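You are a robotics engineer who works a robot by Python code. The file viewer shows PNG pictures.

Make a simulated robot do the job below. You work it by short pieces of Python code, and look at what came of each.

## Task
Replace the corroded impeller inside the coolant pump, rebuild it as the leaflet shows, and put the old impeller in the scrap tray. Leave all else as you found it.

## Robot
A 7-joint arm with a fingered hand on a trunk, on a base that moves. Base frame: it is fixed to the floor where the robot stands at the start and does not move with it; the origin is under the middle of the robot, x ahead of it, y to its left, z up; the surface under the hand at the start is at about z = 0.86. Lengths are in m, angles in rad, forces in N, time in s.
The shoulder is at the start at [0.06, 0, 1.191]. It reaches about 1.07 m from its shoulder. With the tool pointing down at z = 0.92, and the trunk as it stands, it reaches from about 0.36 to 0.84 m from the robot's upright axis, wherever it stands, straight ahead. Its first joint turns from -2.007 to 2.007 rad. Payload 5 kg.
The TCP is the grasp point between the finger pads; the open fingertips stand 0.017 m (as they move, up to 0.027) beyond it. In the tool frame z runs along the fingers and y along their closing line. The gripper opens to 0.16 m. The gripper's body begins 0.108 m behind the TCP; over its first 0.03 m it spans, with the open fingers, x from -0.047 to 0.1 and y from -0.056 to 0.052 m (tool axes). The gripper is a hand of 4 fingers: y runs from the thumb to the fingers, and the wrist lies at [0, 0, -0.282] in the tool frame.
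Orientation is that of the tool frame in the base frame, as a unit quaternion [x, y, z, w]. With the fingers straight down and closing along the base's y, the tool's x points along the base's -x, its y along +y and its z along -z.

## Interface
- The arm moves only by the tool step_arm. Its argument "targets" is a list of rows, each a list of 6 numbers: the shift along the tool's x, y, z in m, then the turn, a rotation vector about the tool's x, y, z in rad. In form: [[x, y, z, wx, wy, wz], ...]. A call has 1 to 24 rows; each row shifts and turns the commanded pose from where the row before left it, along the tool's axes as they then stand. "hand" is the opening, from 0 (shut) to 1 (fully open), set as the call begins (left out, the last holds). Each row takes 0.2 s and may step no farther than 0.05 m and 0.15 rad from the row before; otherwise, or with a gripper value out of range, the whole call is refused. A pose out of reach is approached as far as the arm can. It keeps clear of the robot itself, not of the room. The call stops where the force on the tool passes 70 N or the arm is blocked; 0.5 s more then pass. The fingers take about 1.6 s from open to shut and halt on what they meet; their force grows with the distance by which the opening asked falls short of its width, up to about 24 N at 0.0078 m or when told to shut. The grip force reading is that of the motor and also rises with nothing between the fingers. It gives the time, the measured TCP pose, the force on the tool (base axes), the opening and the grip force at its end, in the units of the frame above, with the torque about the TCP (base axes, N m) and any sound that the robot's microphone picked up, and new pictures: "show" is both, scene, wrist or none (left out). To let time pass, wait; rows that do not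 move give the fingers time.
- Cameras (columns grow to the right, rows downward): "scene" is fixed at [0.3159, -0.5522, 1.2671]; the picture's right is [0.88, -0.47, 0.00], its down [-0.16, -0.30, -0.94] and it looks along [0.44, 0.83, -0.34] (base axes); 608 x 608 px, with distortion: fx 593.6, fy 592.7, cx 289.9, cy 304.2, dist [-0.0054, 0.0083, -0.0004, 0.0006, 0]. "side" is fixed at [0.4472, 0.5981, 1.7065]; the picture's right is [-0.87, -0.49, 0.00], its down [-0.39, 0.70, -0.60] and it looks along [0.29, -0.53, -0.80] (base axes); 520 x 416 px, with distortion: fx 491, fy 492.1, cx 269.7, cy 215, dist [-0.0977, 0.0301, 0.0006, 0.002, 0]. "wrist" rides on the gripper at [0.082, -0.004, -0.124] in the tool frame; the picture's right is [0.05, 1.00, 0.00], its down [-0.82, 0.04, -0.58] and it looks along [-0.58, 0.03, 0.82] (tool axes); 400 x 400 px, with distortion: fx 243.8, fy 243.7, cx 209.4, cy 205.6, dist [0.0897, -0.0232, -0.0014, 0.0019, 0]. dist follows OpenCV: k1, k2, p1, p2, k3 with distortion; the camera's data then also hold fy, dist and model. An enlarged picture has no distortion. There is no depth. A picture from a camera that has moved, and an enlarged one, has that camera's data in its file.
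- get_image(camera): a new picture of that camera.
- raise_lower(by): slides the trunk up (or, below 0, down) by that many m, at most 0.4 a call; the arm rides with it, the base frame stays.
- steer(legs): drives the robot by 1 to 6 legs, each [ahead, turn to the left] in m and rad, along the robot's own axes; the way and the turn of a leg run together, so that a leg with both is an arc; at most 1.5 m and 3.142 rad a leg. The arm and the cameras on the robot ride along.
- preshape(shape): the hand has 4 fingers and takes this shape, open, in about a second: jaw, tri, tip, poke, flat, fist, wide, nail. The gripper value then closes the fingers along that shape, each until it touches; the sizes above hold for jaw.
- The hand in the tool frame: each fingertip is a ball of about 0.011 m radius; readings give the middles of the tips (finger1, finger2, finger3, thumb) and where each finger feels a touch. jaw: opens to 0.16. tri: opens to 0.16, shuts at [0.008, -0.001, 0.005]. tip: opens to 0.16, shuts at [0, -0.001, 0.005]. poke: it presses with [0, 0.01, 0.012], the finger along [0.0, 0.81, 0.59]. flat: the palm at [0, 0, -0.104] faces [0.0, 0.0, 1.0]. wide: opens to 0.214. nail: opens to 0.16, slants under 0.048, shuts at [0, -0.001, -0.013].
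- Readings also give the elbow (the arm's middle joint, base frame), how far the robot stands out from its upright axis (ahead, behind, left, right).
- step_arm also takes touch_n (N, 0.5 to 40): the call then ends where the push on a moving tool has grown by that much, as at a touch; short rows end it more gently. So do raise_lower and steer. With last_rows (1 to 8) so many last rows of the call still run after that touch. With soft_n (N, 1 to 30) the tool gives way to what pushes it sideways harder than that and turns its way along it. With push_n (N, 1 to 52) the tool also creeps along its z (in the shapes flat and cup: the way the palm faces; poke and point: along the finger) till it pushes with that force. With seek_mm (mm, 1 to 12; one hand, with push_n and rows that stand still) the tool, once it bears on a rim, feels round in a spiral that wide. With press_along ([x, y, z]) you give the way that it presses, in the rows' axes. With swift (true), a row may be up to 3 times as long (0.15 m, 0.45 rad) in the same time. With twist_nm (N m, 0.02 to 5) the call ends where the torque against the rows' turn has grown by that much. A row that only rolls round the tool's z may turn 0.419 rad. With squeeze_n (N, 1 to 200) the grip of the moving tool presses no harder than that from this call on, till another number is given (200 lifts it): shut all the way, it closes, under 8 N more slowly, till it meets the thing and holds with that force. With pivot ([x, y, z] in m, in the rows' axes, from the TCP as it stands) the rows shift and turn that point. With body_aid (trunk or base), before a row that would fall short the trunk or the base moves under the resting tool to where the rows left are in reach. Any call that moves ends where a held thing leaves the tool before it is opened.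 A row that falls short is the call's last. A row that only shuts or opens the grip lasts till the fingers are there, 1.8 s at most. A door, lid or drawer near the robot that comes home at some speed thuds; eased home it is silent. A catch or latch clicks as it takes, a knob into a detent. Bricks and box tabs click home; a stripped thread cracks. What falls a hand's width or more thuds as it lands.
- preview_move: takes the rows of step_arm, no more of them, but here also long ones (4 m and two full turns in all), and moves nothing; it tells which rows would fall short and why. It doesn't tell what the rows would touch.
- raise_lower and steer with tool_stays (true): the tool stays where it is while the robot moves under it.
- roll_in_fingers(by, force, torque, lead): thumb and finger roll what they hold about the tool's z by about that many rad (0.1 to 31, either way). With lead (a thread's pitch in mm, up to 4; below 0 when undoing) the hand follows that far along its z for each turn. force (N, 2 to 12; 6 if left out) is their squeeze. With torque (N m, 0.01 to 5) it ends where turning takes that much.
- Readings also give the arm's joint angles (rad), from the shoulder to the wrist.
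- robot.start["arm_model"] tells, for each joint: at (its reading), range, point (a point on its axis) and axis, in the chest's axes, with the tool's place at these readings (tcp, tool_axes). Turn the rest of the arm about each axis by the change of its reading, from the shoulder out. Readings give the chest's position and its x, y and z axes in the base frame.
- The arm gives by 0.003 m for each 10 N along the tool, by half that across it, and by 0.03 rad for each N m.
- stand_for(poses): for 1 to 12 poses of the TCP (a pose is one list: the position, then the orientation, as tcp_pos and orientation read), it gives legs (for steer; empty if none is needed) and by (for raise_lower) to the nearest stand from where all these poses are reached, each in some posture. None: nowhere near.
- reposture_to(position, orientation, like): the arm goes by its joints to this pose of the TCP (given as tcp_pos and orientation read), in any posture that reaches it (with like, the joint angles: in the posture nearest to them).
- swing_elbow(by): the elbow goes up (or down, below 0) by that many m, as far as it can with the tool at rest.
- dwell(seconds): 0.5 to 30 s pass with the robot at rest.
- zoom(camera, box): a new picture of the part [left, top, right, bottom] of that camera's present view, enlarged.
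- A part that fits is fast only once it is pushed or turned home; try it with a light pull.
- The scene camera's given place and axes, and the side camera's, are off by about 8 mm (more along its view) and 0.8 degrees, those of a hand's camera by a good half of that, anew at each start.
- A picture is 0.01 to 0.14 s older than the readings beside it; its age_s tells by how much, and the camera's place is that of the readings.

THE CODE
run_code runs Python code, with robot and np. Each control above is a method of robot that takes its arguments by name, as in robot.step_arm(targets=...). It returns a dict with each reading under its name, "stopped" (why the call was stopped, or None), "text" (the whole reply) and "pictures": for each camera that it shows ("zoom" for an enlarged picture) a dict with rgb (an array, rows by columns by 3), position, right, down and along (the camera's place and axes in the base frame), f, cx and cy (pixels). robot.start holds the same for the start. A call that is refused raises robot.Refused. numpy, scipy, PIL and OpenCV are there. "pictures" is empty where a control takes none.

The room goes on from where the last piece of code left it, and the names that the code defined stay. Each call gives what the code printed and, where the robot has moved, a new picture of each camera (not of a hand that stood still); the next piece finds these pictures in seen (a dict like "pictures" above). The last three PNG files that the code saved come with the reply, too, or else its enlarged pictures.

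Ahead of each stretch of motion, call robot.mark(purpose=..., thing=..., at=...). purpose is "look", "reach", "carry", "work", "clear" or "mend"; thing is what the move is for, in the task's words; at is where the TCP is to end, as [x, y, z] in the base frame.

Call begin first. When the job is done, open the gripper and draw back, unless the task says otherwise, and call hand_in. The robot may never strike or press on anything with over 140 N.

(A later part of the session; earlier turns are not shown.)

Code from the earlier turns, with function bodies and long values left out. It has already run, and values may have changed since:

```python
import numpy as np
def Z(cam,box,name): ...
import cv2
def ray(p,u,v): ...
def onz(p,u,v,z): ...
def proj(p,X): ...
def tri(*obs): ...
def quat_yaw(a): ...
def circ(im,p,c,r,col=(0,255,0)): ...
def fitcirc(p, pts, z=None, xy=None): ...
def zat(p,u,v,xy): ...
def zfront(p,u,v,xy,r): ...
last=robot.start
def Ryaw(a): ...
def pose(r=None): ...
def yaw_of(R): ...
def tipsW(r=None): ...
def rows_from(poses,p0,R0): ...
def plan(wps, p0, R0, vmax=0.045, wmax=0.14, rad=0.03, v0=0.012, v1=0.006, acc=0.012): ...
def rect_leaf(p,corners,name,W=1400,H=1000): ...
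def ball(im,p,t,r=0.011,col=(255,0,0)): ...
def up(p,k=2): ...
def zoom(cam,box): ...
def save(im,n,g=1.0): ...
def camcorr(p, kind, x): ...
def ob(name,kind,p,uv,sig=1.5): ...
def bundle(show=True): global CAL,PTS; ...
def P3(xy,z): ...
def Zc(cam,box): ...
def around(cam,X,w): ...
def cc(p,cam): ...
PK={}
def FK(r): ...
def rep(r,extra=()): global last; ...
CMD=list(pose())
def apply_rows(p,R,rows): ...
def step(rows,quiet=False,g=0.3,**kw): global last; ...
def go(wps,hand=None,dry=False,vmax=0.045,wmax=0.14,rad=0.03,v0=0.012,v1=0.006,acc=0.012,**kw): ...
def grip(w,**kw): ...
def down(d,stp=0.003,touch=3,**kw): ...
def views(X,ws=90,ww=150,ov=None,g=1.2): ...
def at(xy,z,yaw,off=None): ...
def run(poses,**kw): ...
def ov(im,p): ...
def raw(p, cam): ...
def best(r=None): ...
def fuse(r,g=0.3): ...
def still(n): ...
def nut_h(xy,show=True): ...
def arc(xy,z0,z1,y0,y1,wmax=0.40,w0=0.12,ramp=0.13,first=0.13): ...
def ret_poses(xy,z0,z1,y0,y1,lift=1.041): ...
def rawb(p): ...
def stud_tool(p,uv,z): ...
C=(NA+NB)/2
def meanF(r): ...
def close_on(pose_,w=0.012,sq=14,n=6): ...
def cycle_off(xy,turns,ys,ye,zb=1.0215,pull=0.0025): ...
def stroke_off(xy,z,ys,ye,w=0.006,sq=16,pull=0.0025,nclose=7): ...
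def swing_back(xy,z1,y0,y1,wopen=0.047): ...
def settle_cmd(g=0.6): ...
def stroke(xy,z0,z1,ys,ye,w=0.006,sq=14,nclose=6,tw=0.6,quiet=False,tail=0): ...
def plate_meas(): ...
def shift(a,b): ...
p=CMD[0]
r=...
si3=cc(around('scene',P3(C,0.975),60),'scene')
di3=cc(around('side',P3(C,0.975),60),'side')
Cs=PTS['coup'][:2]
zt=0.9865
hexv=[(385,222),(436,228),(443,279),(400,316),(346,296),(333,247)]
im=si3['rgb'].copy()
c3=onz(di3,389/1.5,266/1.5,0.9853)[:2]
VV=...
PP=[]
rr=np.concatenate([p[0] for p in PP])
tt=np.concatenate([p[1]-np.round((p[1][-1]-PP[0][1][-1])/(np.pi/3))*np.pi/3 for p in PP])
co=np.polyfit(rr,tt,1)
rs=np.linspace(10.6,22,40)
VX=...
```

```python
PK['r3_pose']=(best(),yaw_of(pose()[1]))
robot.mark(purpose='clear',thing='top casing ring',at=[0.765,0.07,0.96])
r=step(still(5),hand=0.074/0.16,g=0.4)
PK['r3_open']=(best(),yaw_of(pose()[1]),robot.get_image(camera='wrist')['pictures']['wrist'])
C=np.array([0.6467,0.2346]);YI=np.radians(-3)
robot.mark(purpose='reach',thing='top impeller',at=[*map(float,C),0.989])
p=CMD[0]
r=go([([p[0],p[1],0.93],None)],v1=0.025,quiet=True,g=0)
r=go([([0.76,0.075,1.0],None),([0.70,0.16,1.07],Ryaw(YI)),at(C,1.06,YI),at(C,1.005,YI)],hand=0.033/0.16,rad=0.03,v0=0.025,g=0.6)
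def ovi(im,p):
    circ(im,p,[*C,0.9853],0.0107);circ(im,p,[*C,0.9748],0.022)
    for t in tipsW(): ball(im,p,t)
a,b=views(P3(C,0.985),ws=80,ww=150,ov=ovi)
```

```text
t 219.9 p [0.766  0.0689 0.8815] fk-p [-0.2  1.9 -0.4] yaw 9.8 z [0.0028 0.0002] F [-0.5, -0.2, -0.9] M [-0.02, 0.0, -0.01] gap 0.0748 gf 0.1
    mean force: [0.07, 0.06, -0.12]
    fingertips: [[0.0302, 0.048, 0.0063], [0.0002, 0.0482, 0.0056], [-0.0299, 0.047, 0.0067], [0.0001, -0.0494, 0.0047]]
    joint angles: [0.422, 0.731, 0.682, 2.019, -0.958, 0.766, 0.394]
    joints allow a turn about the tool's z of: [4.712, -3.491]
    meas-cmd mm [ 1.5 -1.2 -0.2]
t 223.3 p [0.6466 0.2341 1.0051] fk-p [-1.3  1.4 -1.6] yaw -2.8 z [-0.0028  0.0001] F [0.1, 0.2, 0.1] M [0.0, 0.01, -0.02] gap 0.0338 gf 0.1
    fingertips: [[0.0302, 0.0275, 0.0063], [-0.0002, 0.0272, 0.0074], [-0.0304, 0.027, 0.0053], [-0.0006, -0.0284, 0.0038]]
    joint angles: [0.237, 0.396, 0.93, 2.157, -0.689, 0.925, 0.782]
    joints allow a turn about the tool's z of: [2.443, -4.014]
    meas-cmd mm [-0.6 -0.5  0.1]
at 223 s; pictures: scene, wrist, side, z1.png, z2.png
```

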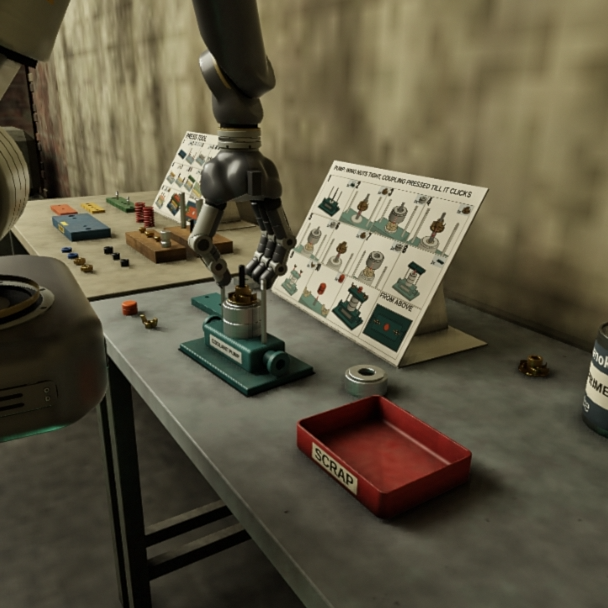

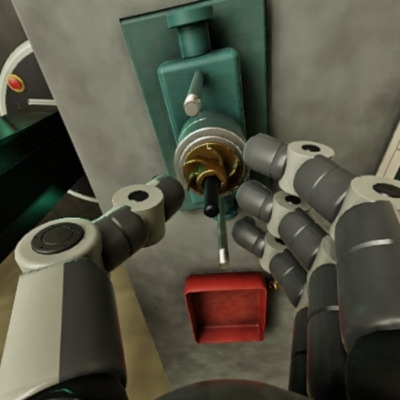

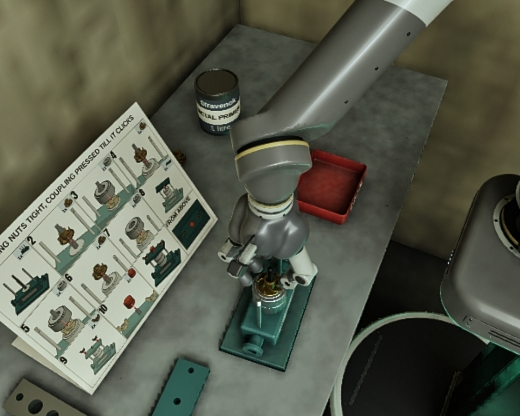

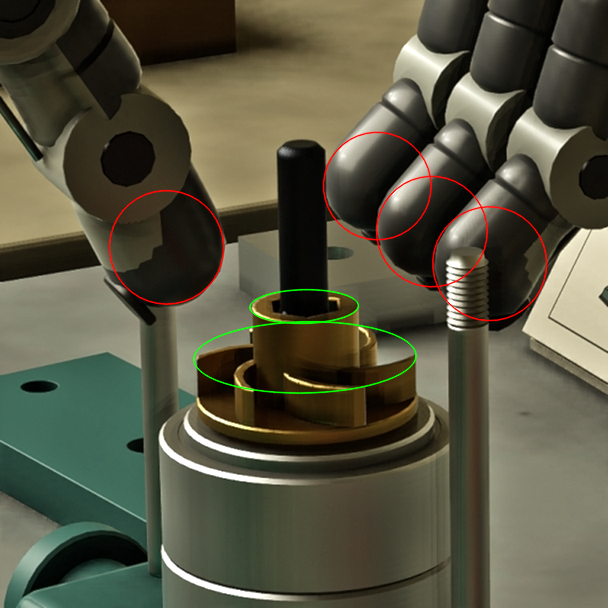

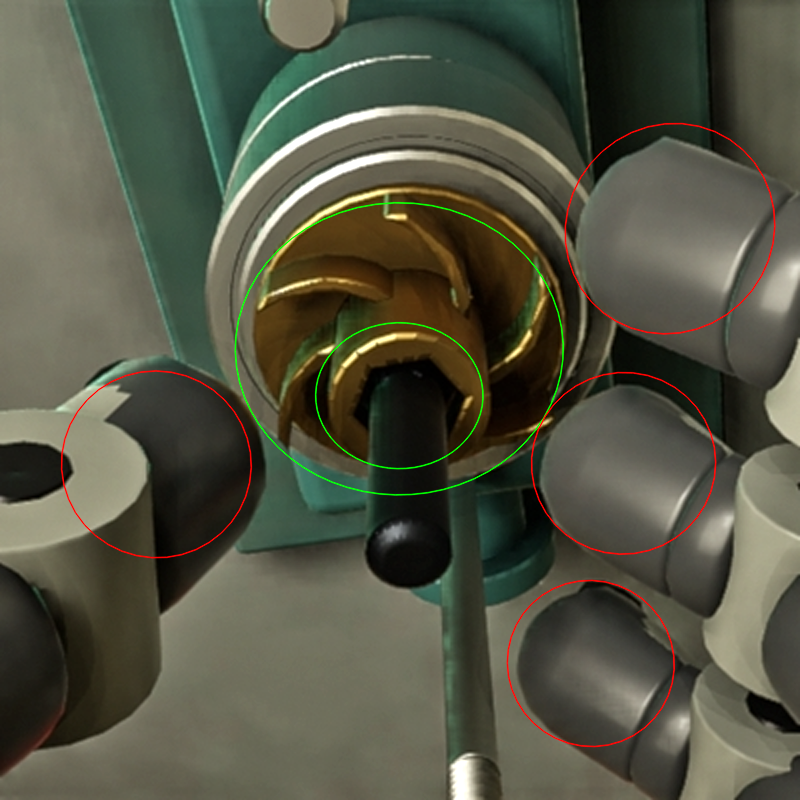

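```python
r=go([at(C,0.9892,YI)],g=0.5)
r=step(rows_from([at(C,0.9890,YI)],*CMD)+still(7),hand=0.008/0.16,squeeze_n=16,g=0)
G_i3=dict(best=best(),cmd=CMD[0].copy(),tips=np.array(r['fingertips']),img=robot.get_image(camera='wrist')['pictures']['wrist'])
a0=around('scene',P3(C,0.985),70);save(a0['rgb'],'z3',1.3)
robot.mark(purpose='carry',thing='top impeller',at=[0.615,0.395,0.887])
r=step([[0,0,-0.002,0,0,0]]*6,touch_n=8,g=0)
a,b=views(P3(C,0.99),ws=70,ww=130)
```

```text
t 224.0 p [0.6483 0.2348 0.9885] fk-p [-1.7  1.1 -0.1] yaw -2.8 z [-0.0028  0.0001] F [0.3, 0.2, -0.6] M [0.02, 0.01, 0.0] gap 0.0338 gf 0.0
    fingertips: [[0.0302, 0.0275, 0.0063], [-0.0002, 0.0272, 0.0074], [-0.0304, 0.027, 0.0053], [-0.0006, -0.0284, 0.0038]]
    joint angles: [0.206, 0.429, 0.897, 2.161, -0.717, 0.894, 0.819]
    joints allow a turn about the tool's z of: [2.443, -4.014]
    meas-cmd mm [ 1.1  0.2 -0.7]
t 225.7 p [0.6466 0.2347 0.9903] fk-p [-0.4  0.7 -0.9] yaw -3.2 z [-0.0001 -0.0028] F [-5.2, 1.4, 2.5] M [0.0, 0.01, -0.01] gap 0.0148 gf 16.0
    mean force: [-2.49, 0.54, 1.79]
    fingertips: [[0.0305, 0.0101, 0.0041], [-0.0006, 0.0236, 0.0069], [-0.03, 0.0096, 0.003], [-0.0004, -0.0196, 0.0021]]
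    touch: [-, [0.001, 0.0204, 0.0194], -, [-0.0022, -0.0119, 0.0073]]
    joint angles: [0.204, 0.421, 0.895, 2.166, -0.716, 0.887, 0.831]
    joints allow a turn about the tool's z of: [2.443, -4.014]
    meas-cmd mm [-0.6  0.1  1.3]
t 227.4 p [0.6473 0.2347 1.0009] fk-p [-1.2  0.  -1.7] yaw -3.1 z [ 0.0014 -0.0015] F [-3.6, 1.9, -1.3] M [0.01, 0.0, 0.0] gap 0.0087 gf 5.0
    fingertips: [[0.0296, 0.0109, 0.0053], [0.0006, 0.0124, 0.0044], [-0.0306, 0.0109, 0.005], [-0.0003, -0.0169, 0.0033]]
    touch: [-, [0.0008, 0.0045, 0.005], -, [0.0001, -0.0048, 0.003]]
    joint angles: [0.223, 0.4, 0.913, 2.161, -0.695, 0.911, 0.798]
    joints allow a turn about the tool's z of: [2.443, -4.014]
    meas-cmd mm [ 0.1  0.1 -0.1]
at 227 s; pictures: scene, wrist, side, z3.png, z1.png, z2.png
```

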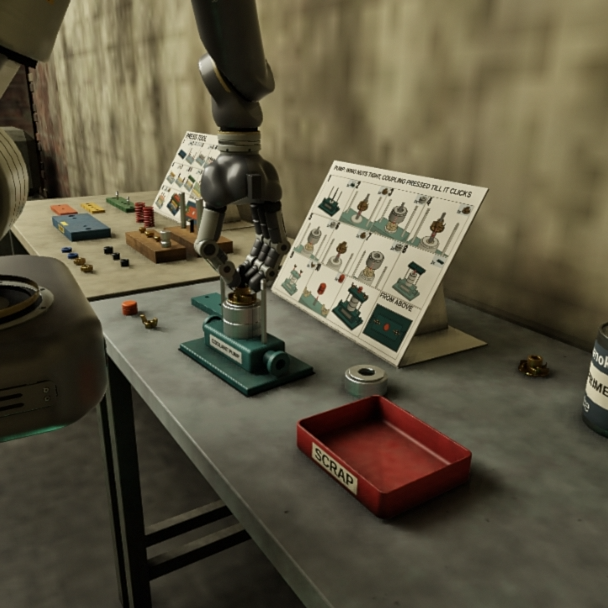

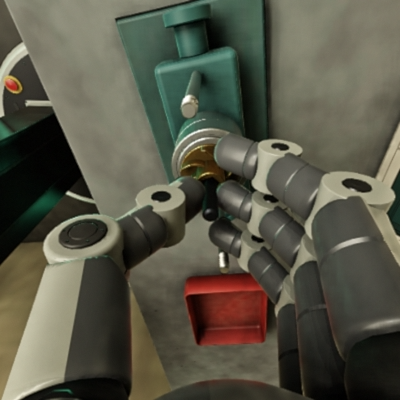

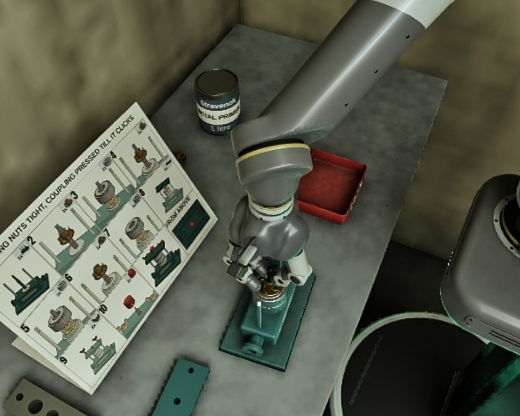

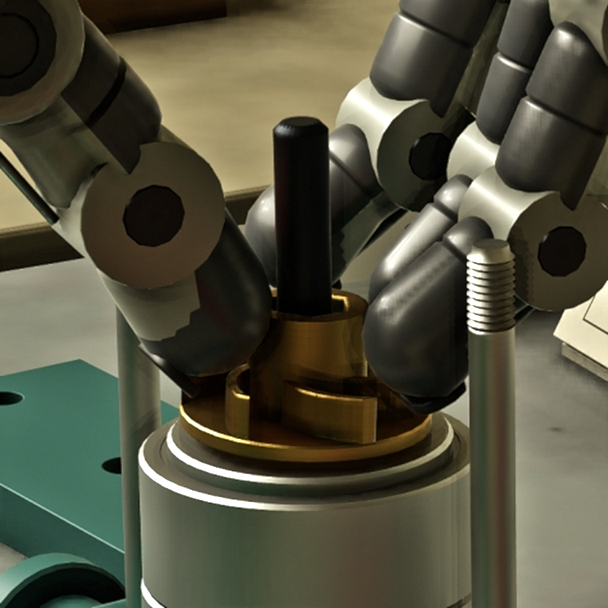

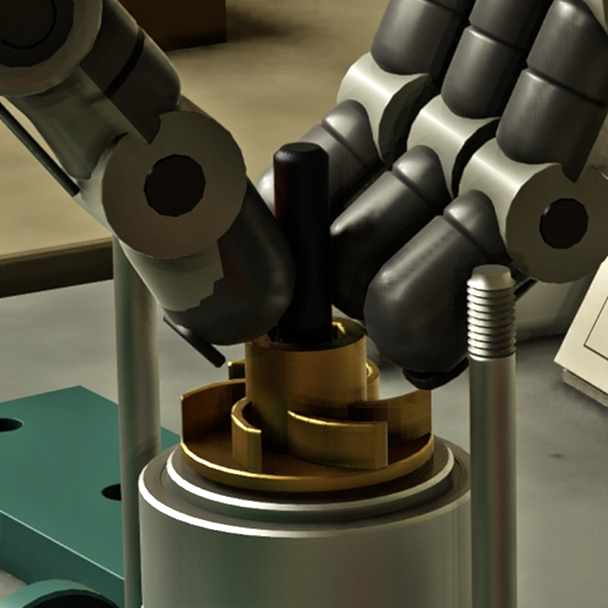

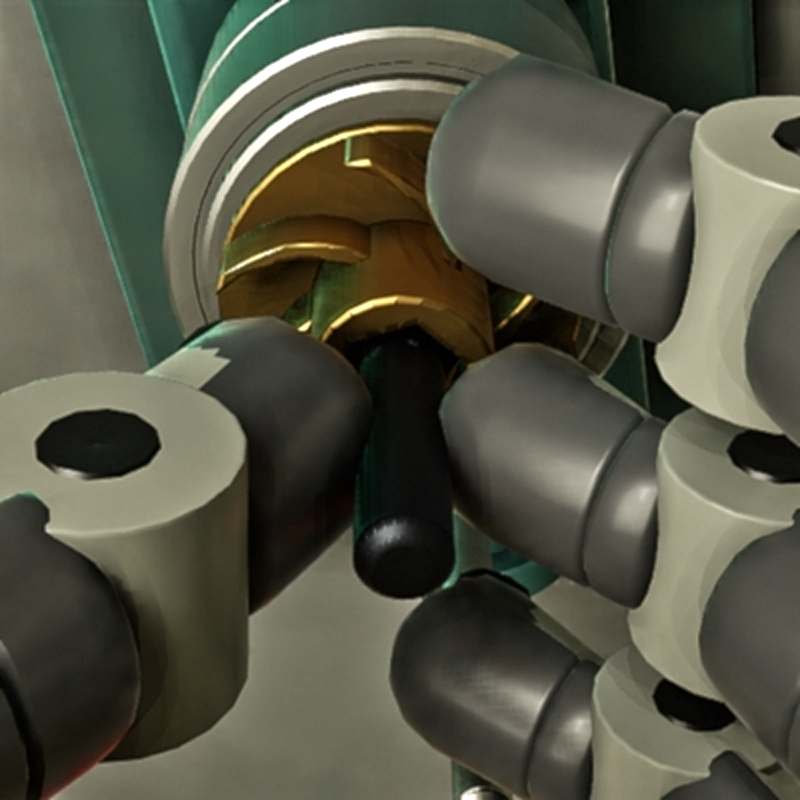

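```python
robot.mark(purpose='mend',thing='top impeller',at=[*map(float,C),0.985])
rep(robot.preshape(shape='nail'))
r=step(still(9),hand=0.047/0.16,g=0.3)
def ovt(im,p):
    for t in tipsW(): ball(im,p,t)
a,b=views(P3(C,0.995),ws=110,ww=200,ov=ovt)
```

```text
t 228.3 p [0.649  0.2335 1.0013] fk-p [-0.2  0.8 -0.5] yaw -3.2 z [ 0.0042 -0.0015] F [0.1, 0.5, -0.2] M [-0.03, -0.01, 0.02] gap 0.1576 gf 0.0
    fingertips: [[0.03, 0.1195, -0.0107], [0.0, 0.085, 0.0088], [-0.03, 0.1157, -0.0079], [0.0002, -0.0858, 0.0074]]
    joint angles: [0.225, 0.398, 0.913, 2.157, -0.695, 0.913, 0.794]
t 232.5 p [0.6488 0.2337 1.0013] fk-p [-0.5  0.4 -0.5] yaw -3.2 z [ 0.0042 -0.0015] F [0.7, 0.6, -0.1] M [0.01, 0.01, 0.01] gap 0.0481 gf 0.1
    mean force: [0.02, 0.1, -0.12]
    fingertips: [[0.0305, 0.1232, -0.0136], [-0.0002, 0.0337, -0.0122], [-0.0297, 0.1224, -0.0121], [-0.0003, -0.0363, -0.0142]]
    joint angles: [0.225, 0.398, 0.913, 2.157, -0.695, 0.915, 0.794]
    joints allow a turn about the tool's z of: [2.443, -4.014]
    meas-cmd mm [ 1.6 -0.9  0.3]
at 233 s; pictures: scene, wrist, side, z1.png, z2.png
```

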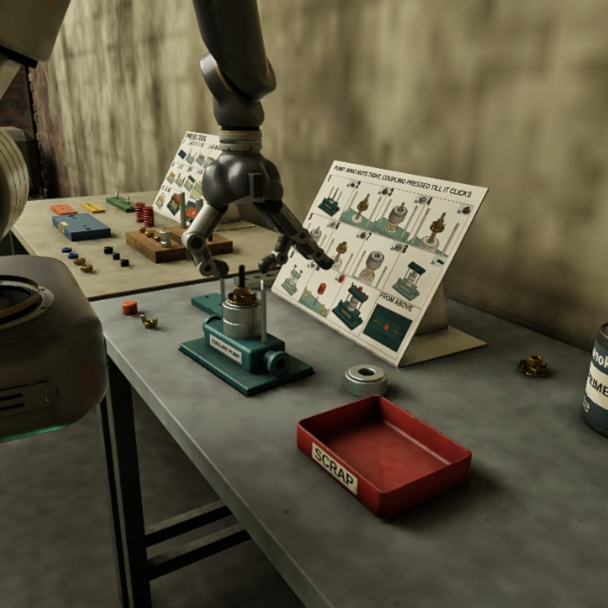

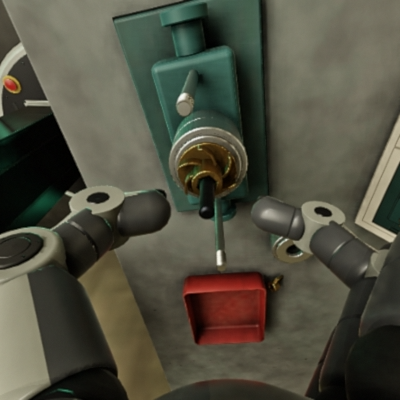

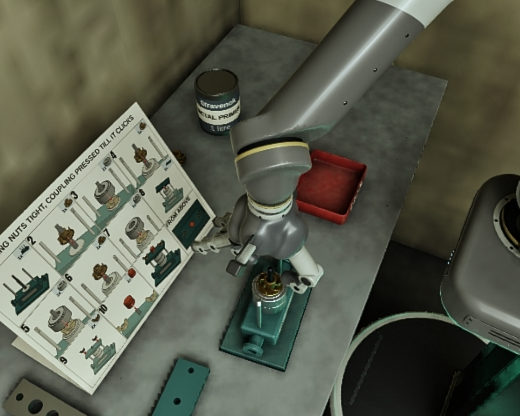

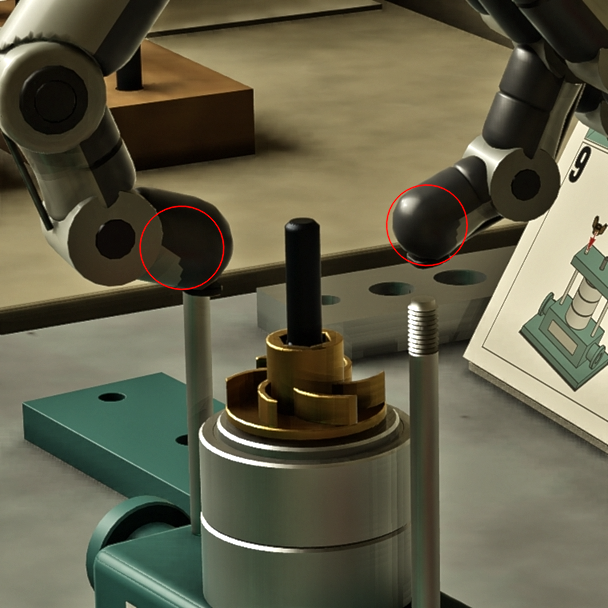

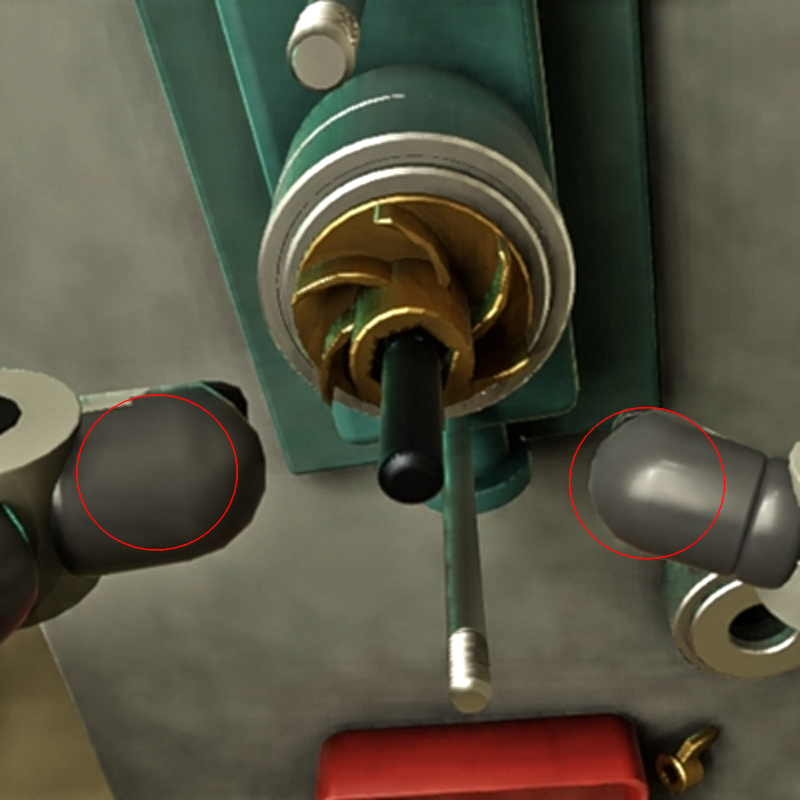

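```python
CMD[0]=0.5*(CMD[0]+best())
r=go([at(C,0.983,YI,0)],g=0.4)
r=run([at(C,z,YI,0) for z in np.linspace(0.980,0.9637,6)],touch_n=3,g=0.3)
a0=cc(around('scene',P3(C,0.975),80),'scene');save(a0['rgb'],'z3',1.3)
r=step(still(7),hand=0.03/0.16,squeeze_n=10,g=0)
a,b=views(P3(C,0.975),ws=80,ww=170)
```

```text
t 233.4 p [0.6481 0.2344 0.9846] fk-p [-0.1  1.  -1.4] yaw -3.0 z [ 0.0042 -0.0015] F [1.0, 0.7, -1.1] M [-0.02, 0.04, 0.01] gap 0.0481 gf 0.0
    fingertips: [[0.0305, 0.1232, -0.0136], [-0.0002, 0.0337, -0.0122], [-0.0297, 0.1224, -0.0121], [-0.0003, -0.0363, -0.0142]]
    joint angles: [0.187, 0.433, 0.876, 2.166, -0.726, 0.874, 0.843]
    joints allow a turn about the tool's z of: [2.443, -4.014]
    meas-cmd mm [ 1.4 -0.2  1.6]
t 235.1 p [0.6479 0.2361 0.963 ] fk-p [-1.2  1.7 -0.7] yaw -3.2 z [-0.0001 -0.0028] F [0.5, 0.1, 1.1] M [-0.01, 0.02, 0.0] gap 0.0481 gf 0.1
    fingertips: [[0.0305, 0.1232, -0.0136], [-0.0002, 0.0337, -0.0122], [-0.0297, 0.1224, -0.0121], [-0.0003, -0.0363, -0.0142]]
    joint angles: [0.14, 0.473, 0.831, 2.176, -0.763, 0.824, 0.906]
    joints allow a turn about the tool's z of: [4.363, -4.189]
    meas-cmd mm [ 1.2  1.5 -0.7]
t 237.2 p [0.648  0.2362 0.9631] fk-p [-2.1  0.8 -1.3] yaw -3.2 z [ 0.0028 -0.0029] F [0.1, 0.5, -0.1] M [-0.02, 0.02, 0.02] gap 0.0367 gf 9.6
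    mean force: [-0.2, 0.07, 0.07]
    fingertips: [[0.0302, 0.1079, -0.0014], [0.0003, 0.0285, -0.0111], [-0.0293, 0.0972, 0.0033], [-0.0002, -0.032, -0.0135]]
    touch: [-, [-0.0012, 0.0214, -0.0105], -, [0.0013, -0.0217, -0.0097]]
    joint angles: [0.141, 0.473, 0.831, 2.178, -0.763, 0.824, 0.906]
    joints allow a turn about the tool's z of: [4.363, -4.189]
    meas-cmd mm [ 1.2  0.9 -0.2]
at 237 s; pictures: scene, wrist, side, z3.png, z1.png, z2.png
```

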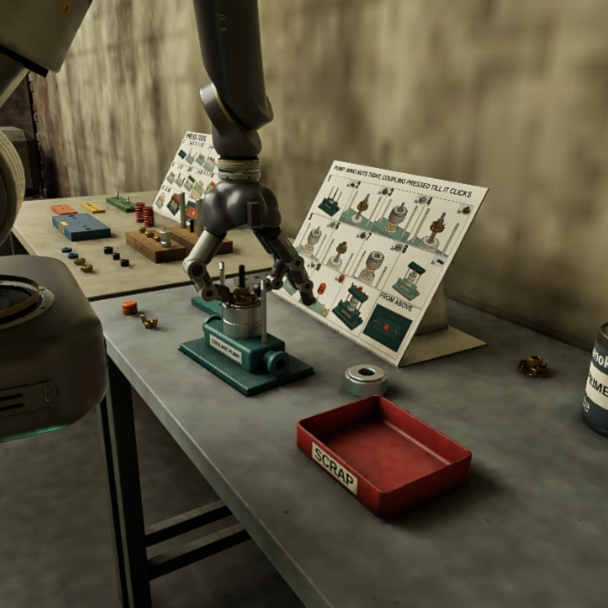

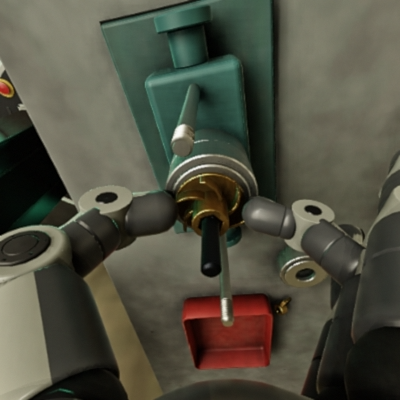

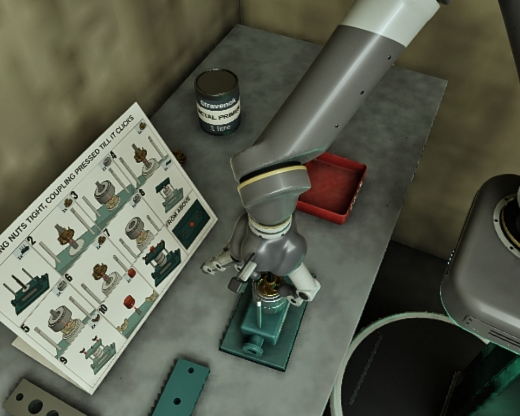

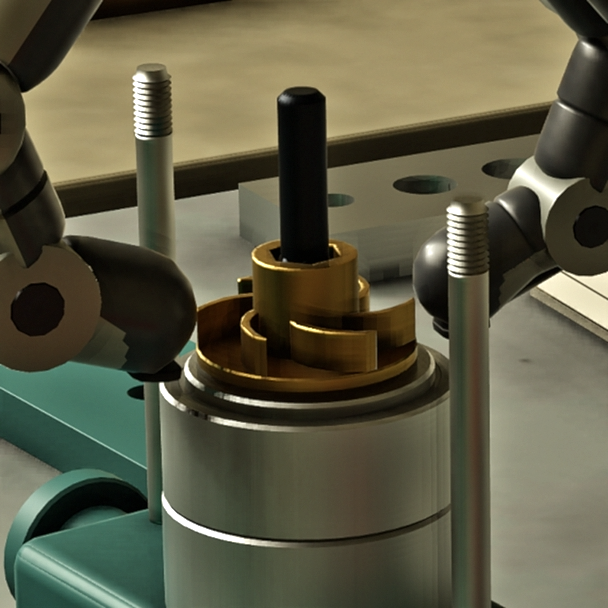

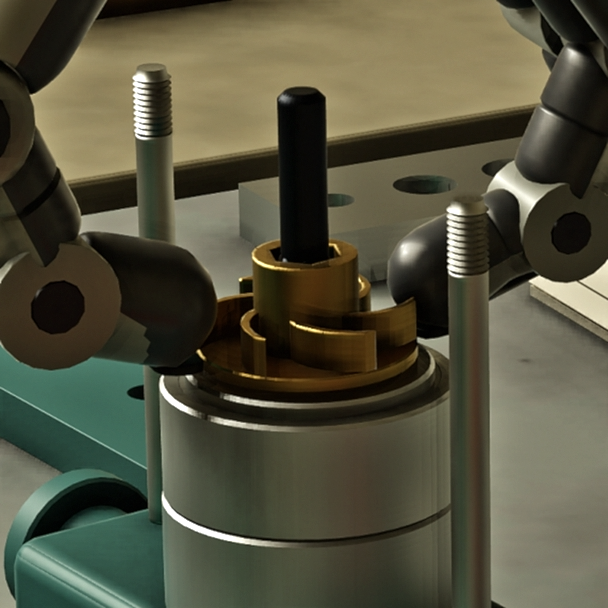

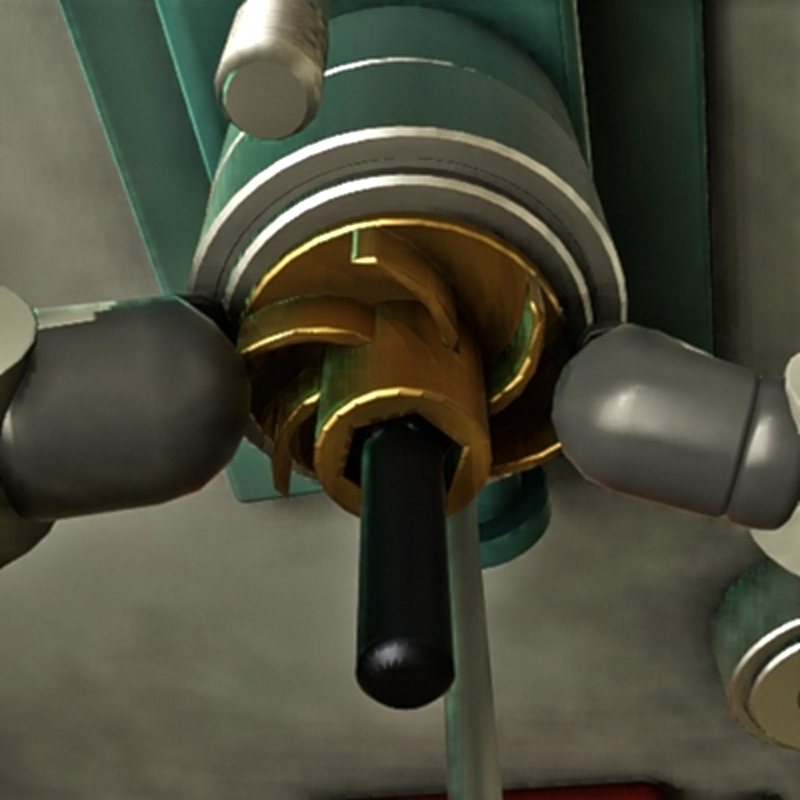

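```python
G_i3=dict(best=best(),cmd=CMD[0].copy(),tips=np.array(last['fingertips']),img=robot.get_image(camera='wrist')['pictures']['wrist'])
robot.mark(purpose='carry',thing='top impeller',at=[0.605,0.055,0.863])
r=step([[0,0,-0.002,0,0,0]]*6,touch_n=8,g=0)
a,b=views(P3(C,0.987),ws=80,ww=170)
```

```text
t 238.8 p [0.6471 0.2348 0.9759] fk-p [-1.   1.7 -0.7] yaw -3.2 z [ 0.0042 -0.0015] F [-0.6, 1.8, -1.4] M [0.0, 0.0, -0.03] gap 0.0335 gf 9.8
    fingertips: [[0.0302, 0.1079, -0.0014], [0.0006, 0.027, -0.012], [-0.0295, 0.0956, 0.0046], [0.0, -0.0296, -0.0142]]
    touch: [-, [-0.0009, 0.0206, -0.0026], -, [-0.0008, -0.0219, -0.0026]]
    joint angles: [0.187, 0.452, 0.881, 2.176, -0.754, 0.855, 0.881]
    joints allow a turn about the tool's z of: [4.538, -4.189]
    meas-cmd mm [ 0.3 -0.5  0.6]
at 239 s; pictures: scene, wrist, side, z1.png, z2.png
```

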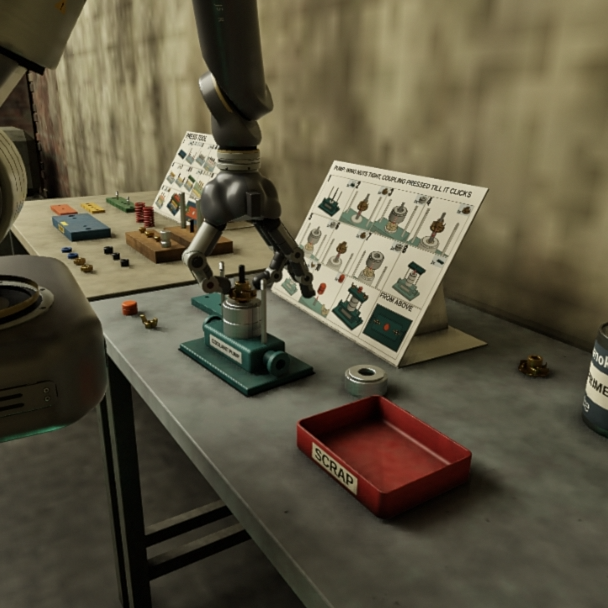

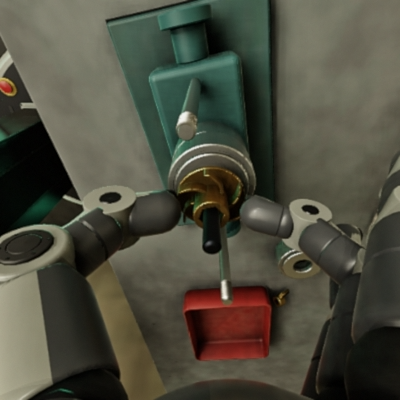

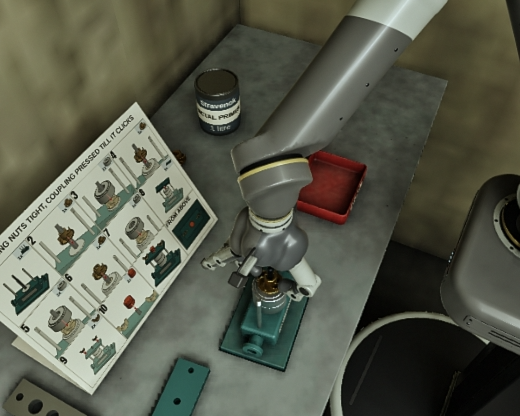

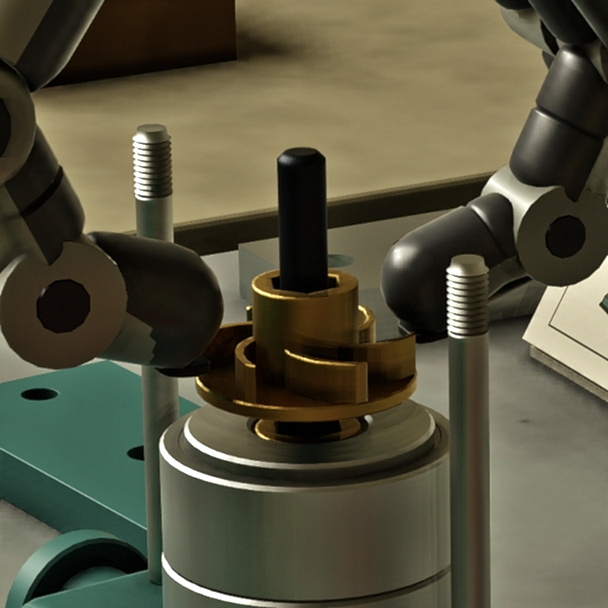

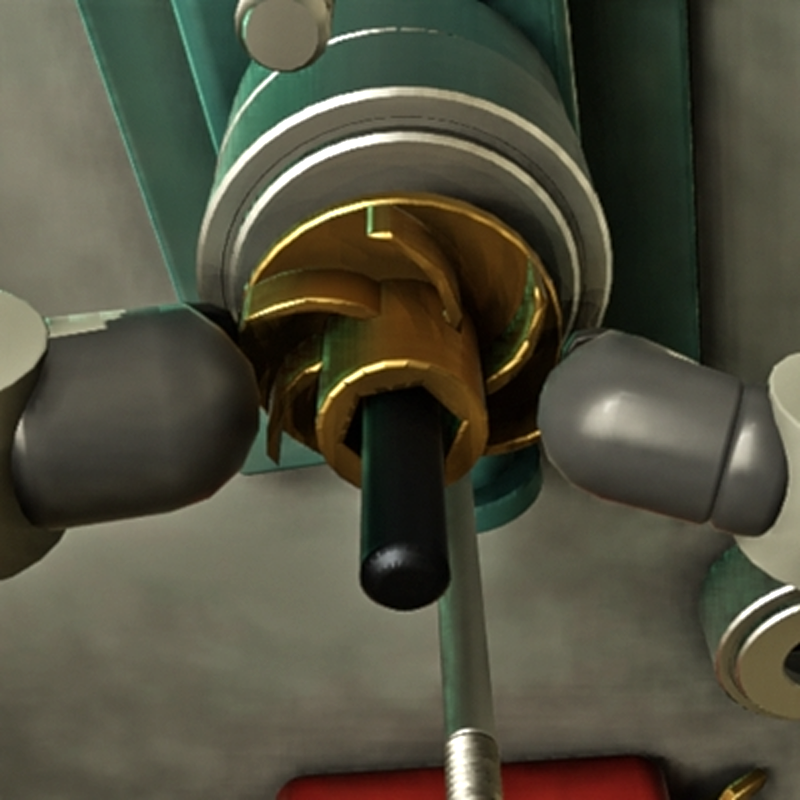

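```python
robot.mark(purpose='mend',thing='top impeller',at=[*map(float,C),0.974])
r=step([[0,0,0.002,0,0,0]]*3,touch_n=3,g=0)
r=step(still(2),hand=0.048/0.16,g=0.3,quiet=True)
CMD[0]=0.5*(CMD[0]+best())
r=run([at(C,0.975,YI,0),at(C,0.979,YI,0)],g=0.3,quiet=True)
r=step(still(3),hand=0.030/0.16,g=0.3)
r=down(0.009,0.0015,2)
print(best())
a,b=views(P3(C,0.98),ws=80,ww=170)
```

```text
t 239.7 p [0.6464 0.2353 0.97  ] fk-p [-0.5  0.2 -0.5] yaw -3.2 z [ 0.0042 -0.0015] F [-0.2, 2.6, -1.0] M [-0.01, -0.01, -0.03] gap 0.0335 gf 10.4
    fingertips: [[0.0302, 0.1079, -0.0014], [0.0006, 0.027, -0.012], [-0.0295, 0.0956, 0.0046], [0.0, -0.0296, -0.0142]]
    touch: [-, [-0.0004, 0.0206, -0.0015], -, [-0.0005, -0.0209, -0.0025]]
    joint angles: [0.176, 0.463, 0.867, 2.178, -0.763, 0.845, 0.894]
    joints allow a turn about the tool's z of: [4.538, -4.189]
    meas-cmd mm [-0.4 -0.   0.7]
t 243.7 p [0.6475 0.2337 0.978 ] fk-p [-1.5  1.9  0.3] yaw -3.2 z [-0.0027  0.0029] F [-0.6, -0.1, 1.2] M [0.01, 0.0, -0.01] gap 0.0296 gf 0.1
    mean force: [0.01, -0.18, -0.16]
    fingertips: [[0.0296, 0.1236, -0.0146], [-0.0001, 0.025, -0.0119], [-0.0301, 0.1242, -0.0156], [0.0, -0.0279, -0.0143]]
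    joint angles: [0.197, 0.449, 0.887, 2.171, -0.74, 0.867, 0.857]
    joints allow a turn about the tool's z of: [2.443, -4.014]
    meas-cmd mm [ 0.8 -0.8 -0.7]
t 245.6 p [0.6472 0.2342 0.9725] fk-p [-0.7  0.7 -1.7] yaw -3.2 z [-0.0027  0.0029] F [0.1, 0.0, 1.4] M [0.0, -0.03, -0.01] gap 0.0299 gf 0.0
    fingertips: [[0.0296, 0.1236, -0.0146], [-0.0001, 0.025, -0.0119], [-0.0301, 0.1242, -0.0156], [0.0, -0.0279, -0.0143]]
    touch: [-, [0.0003, 0.0187, -0.0009], -, -]
    joint angles: [0.182, 0.464, 0.869, 2.173, -0.754, 0.852, 0.876]
    joints allow a turn about the tool's z of: [4.538, -4.189]
    stopped in row 6: the force on the tool changed by as much as was asked; the commanded pose now lies on the row's line, as far along as the tool got
    meas-cmd mm [ 0.6 -0.3 -0. ]
[0.6466 0.2345 0.9715]
at 246 s; pictures: scene, wrist, side, z1.png, z2.png
```

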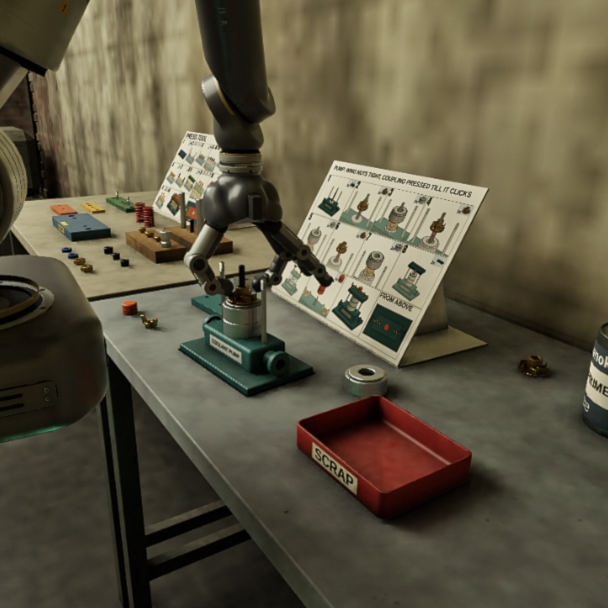

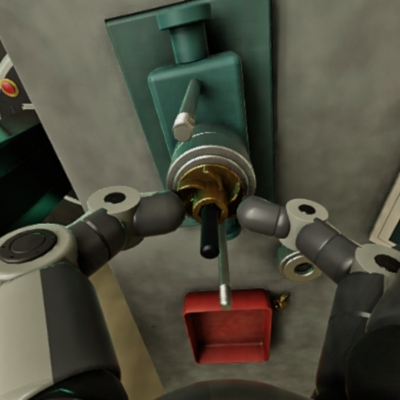

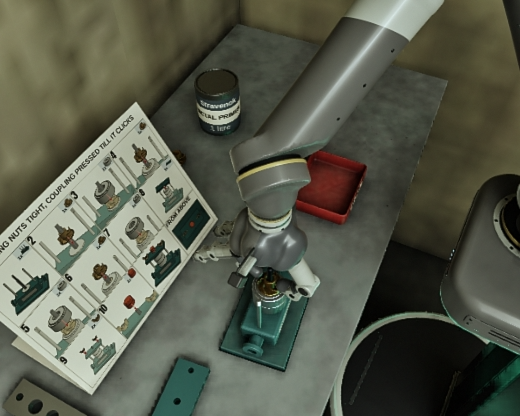

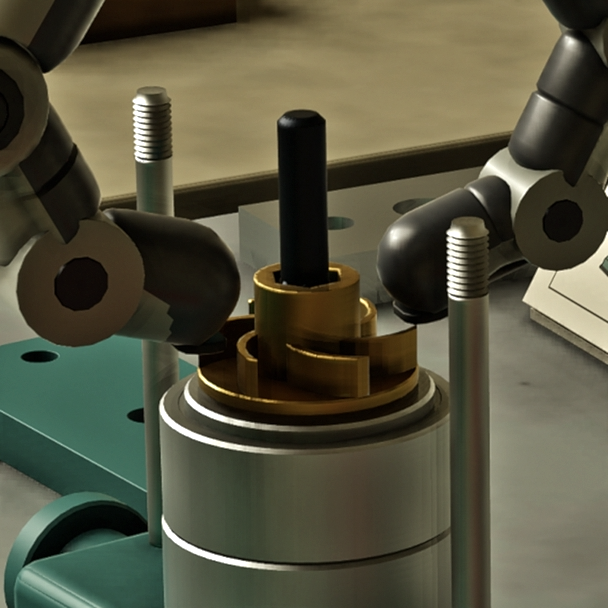

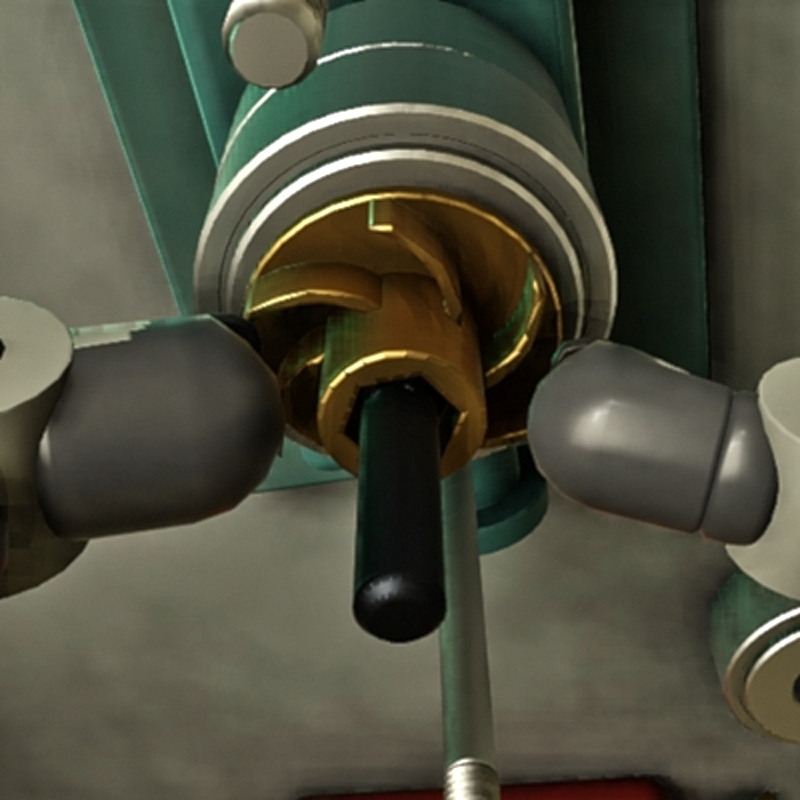

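```python
r=step([[0.001,0,-0.0003,0,0,0]]+still(6),hand=0.008/0.16,squeeze_n=10,g=0)
G_i3=dict(best=best(),cmd=CMD[0].copy(),tips=np.array(last['fingertips']),img=robot.get_image(camera='wrist')['pictures']['wrist'])
a0=cc(around('scene',P3(C,0.987),80),'scene');save(a0['rgb'],'z3',1.3)
robot.mark(purpose='carry',thing='top impeller',at=[0.605,0.055,0.872])
r=step([[0,0,-0.002,0,0,0]]*7,touch_n=8,g=0)
a,b=views(P3(C,0.987),ws=80,ww=170)
```

```text
t 247.4 p [0.6463 0.2344 0.9732] fk-p [-1.   1.5 -0.9] yaw -3.2 z [-0.0027  0.0029] F [0.4, -0.6, 1.8] M [0.05, -0.03, -0.07] gap 0.0157 gf 10.4
    mean force: [0.29, -0.53, 1.48]
    fingertips: [[0.0297, 0.0962, 0.0038], [-0.0004, 0.0173, -0.0131], [-0.0303, 0.0954, 0.0043], [-0.0002, -0.0198, -0.0149]]
    touch: [-, [0.0018, 0.0105, -0.0081], -, [-0.0024, -0.0101, -0.0105]]
    joint angles: [0.183, 0.461, 0.873, 2.173, -0.749, 0.855, 0.874]
    joints allow a turn about the tool's z of: [4.538, -4.189]
    meas-cmd mm [-0.4 -1.1  0.7]
t 249.3 p [0.6474 0.235  0.9866] fk-p [-1.   1.1 -1. ] yaw -3.2 z [-0.0028  0.0029] F [0.1, 1.2, -1.6] M [-0.01, 0.03, -0.05] gap 0.0081 gf 4.6
    fingertips: [[0.0304, 0.0935, 0.0044], [0.0004, 0.0124, -0.0126], [-0.0298, 0.0929, 0.0049], [0.0001, -0.0164, -0.0134]]
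    touch: [-, [0.0002, 0.0036, -0.0129], -, [0.0001, -0.0059, -0.0141]]
    joint angles: [0.204, 0.435, 0.895, 2.164, -0.723, 0.885, 0.836]
    joints allow a turn about the tool's z of: [2.443, -4.014]
    meas-cmd mm [ 0.7 -0.5  0.1]
at 249 s; pictures: scene, wrist, side, z3.png, z1.png, z2.png
```

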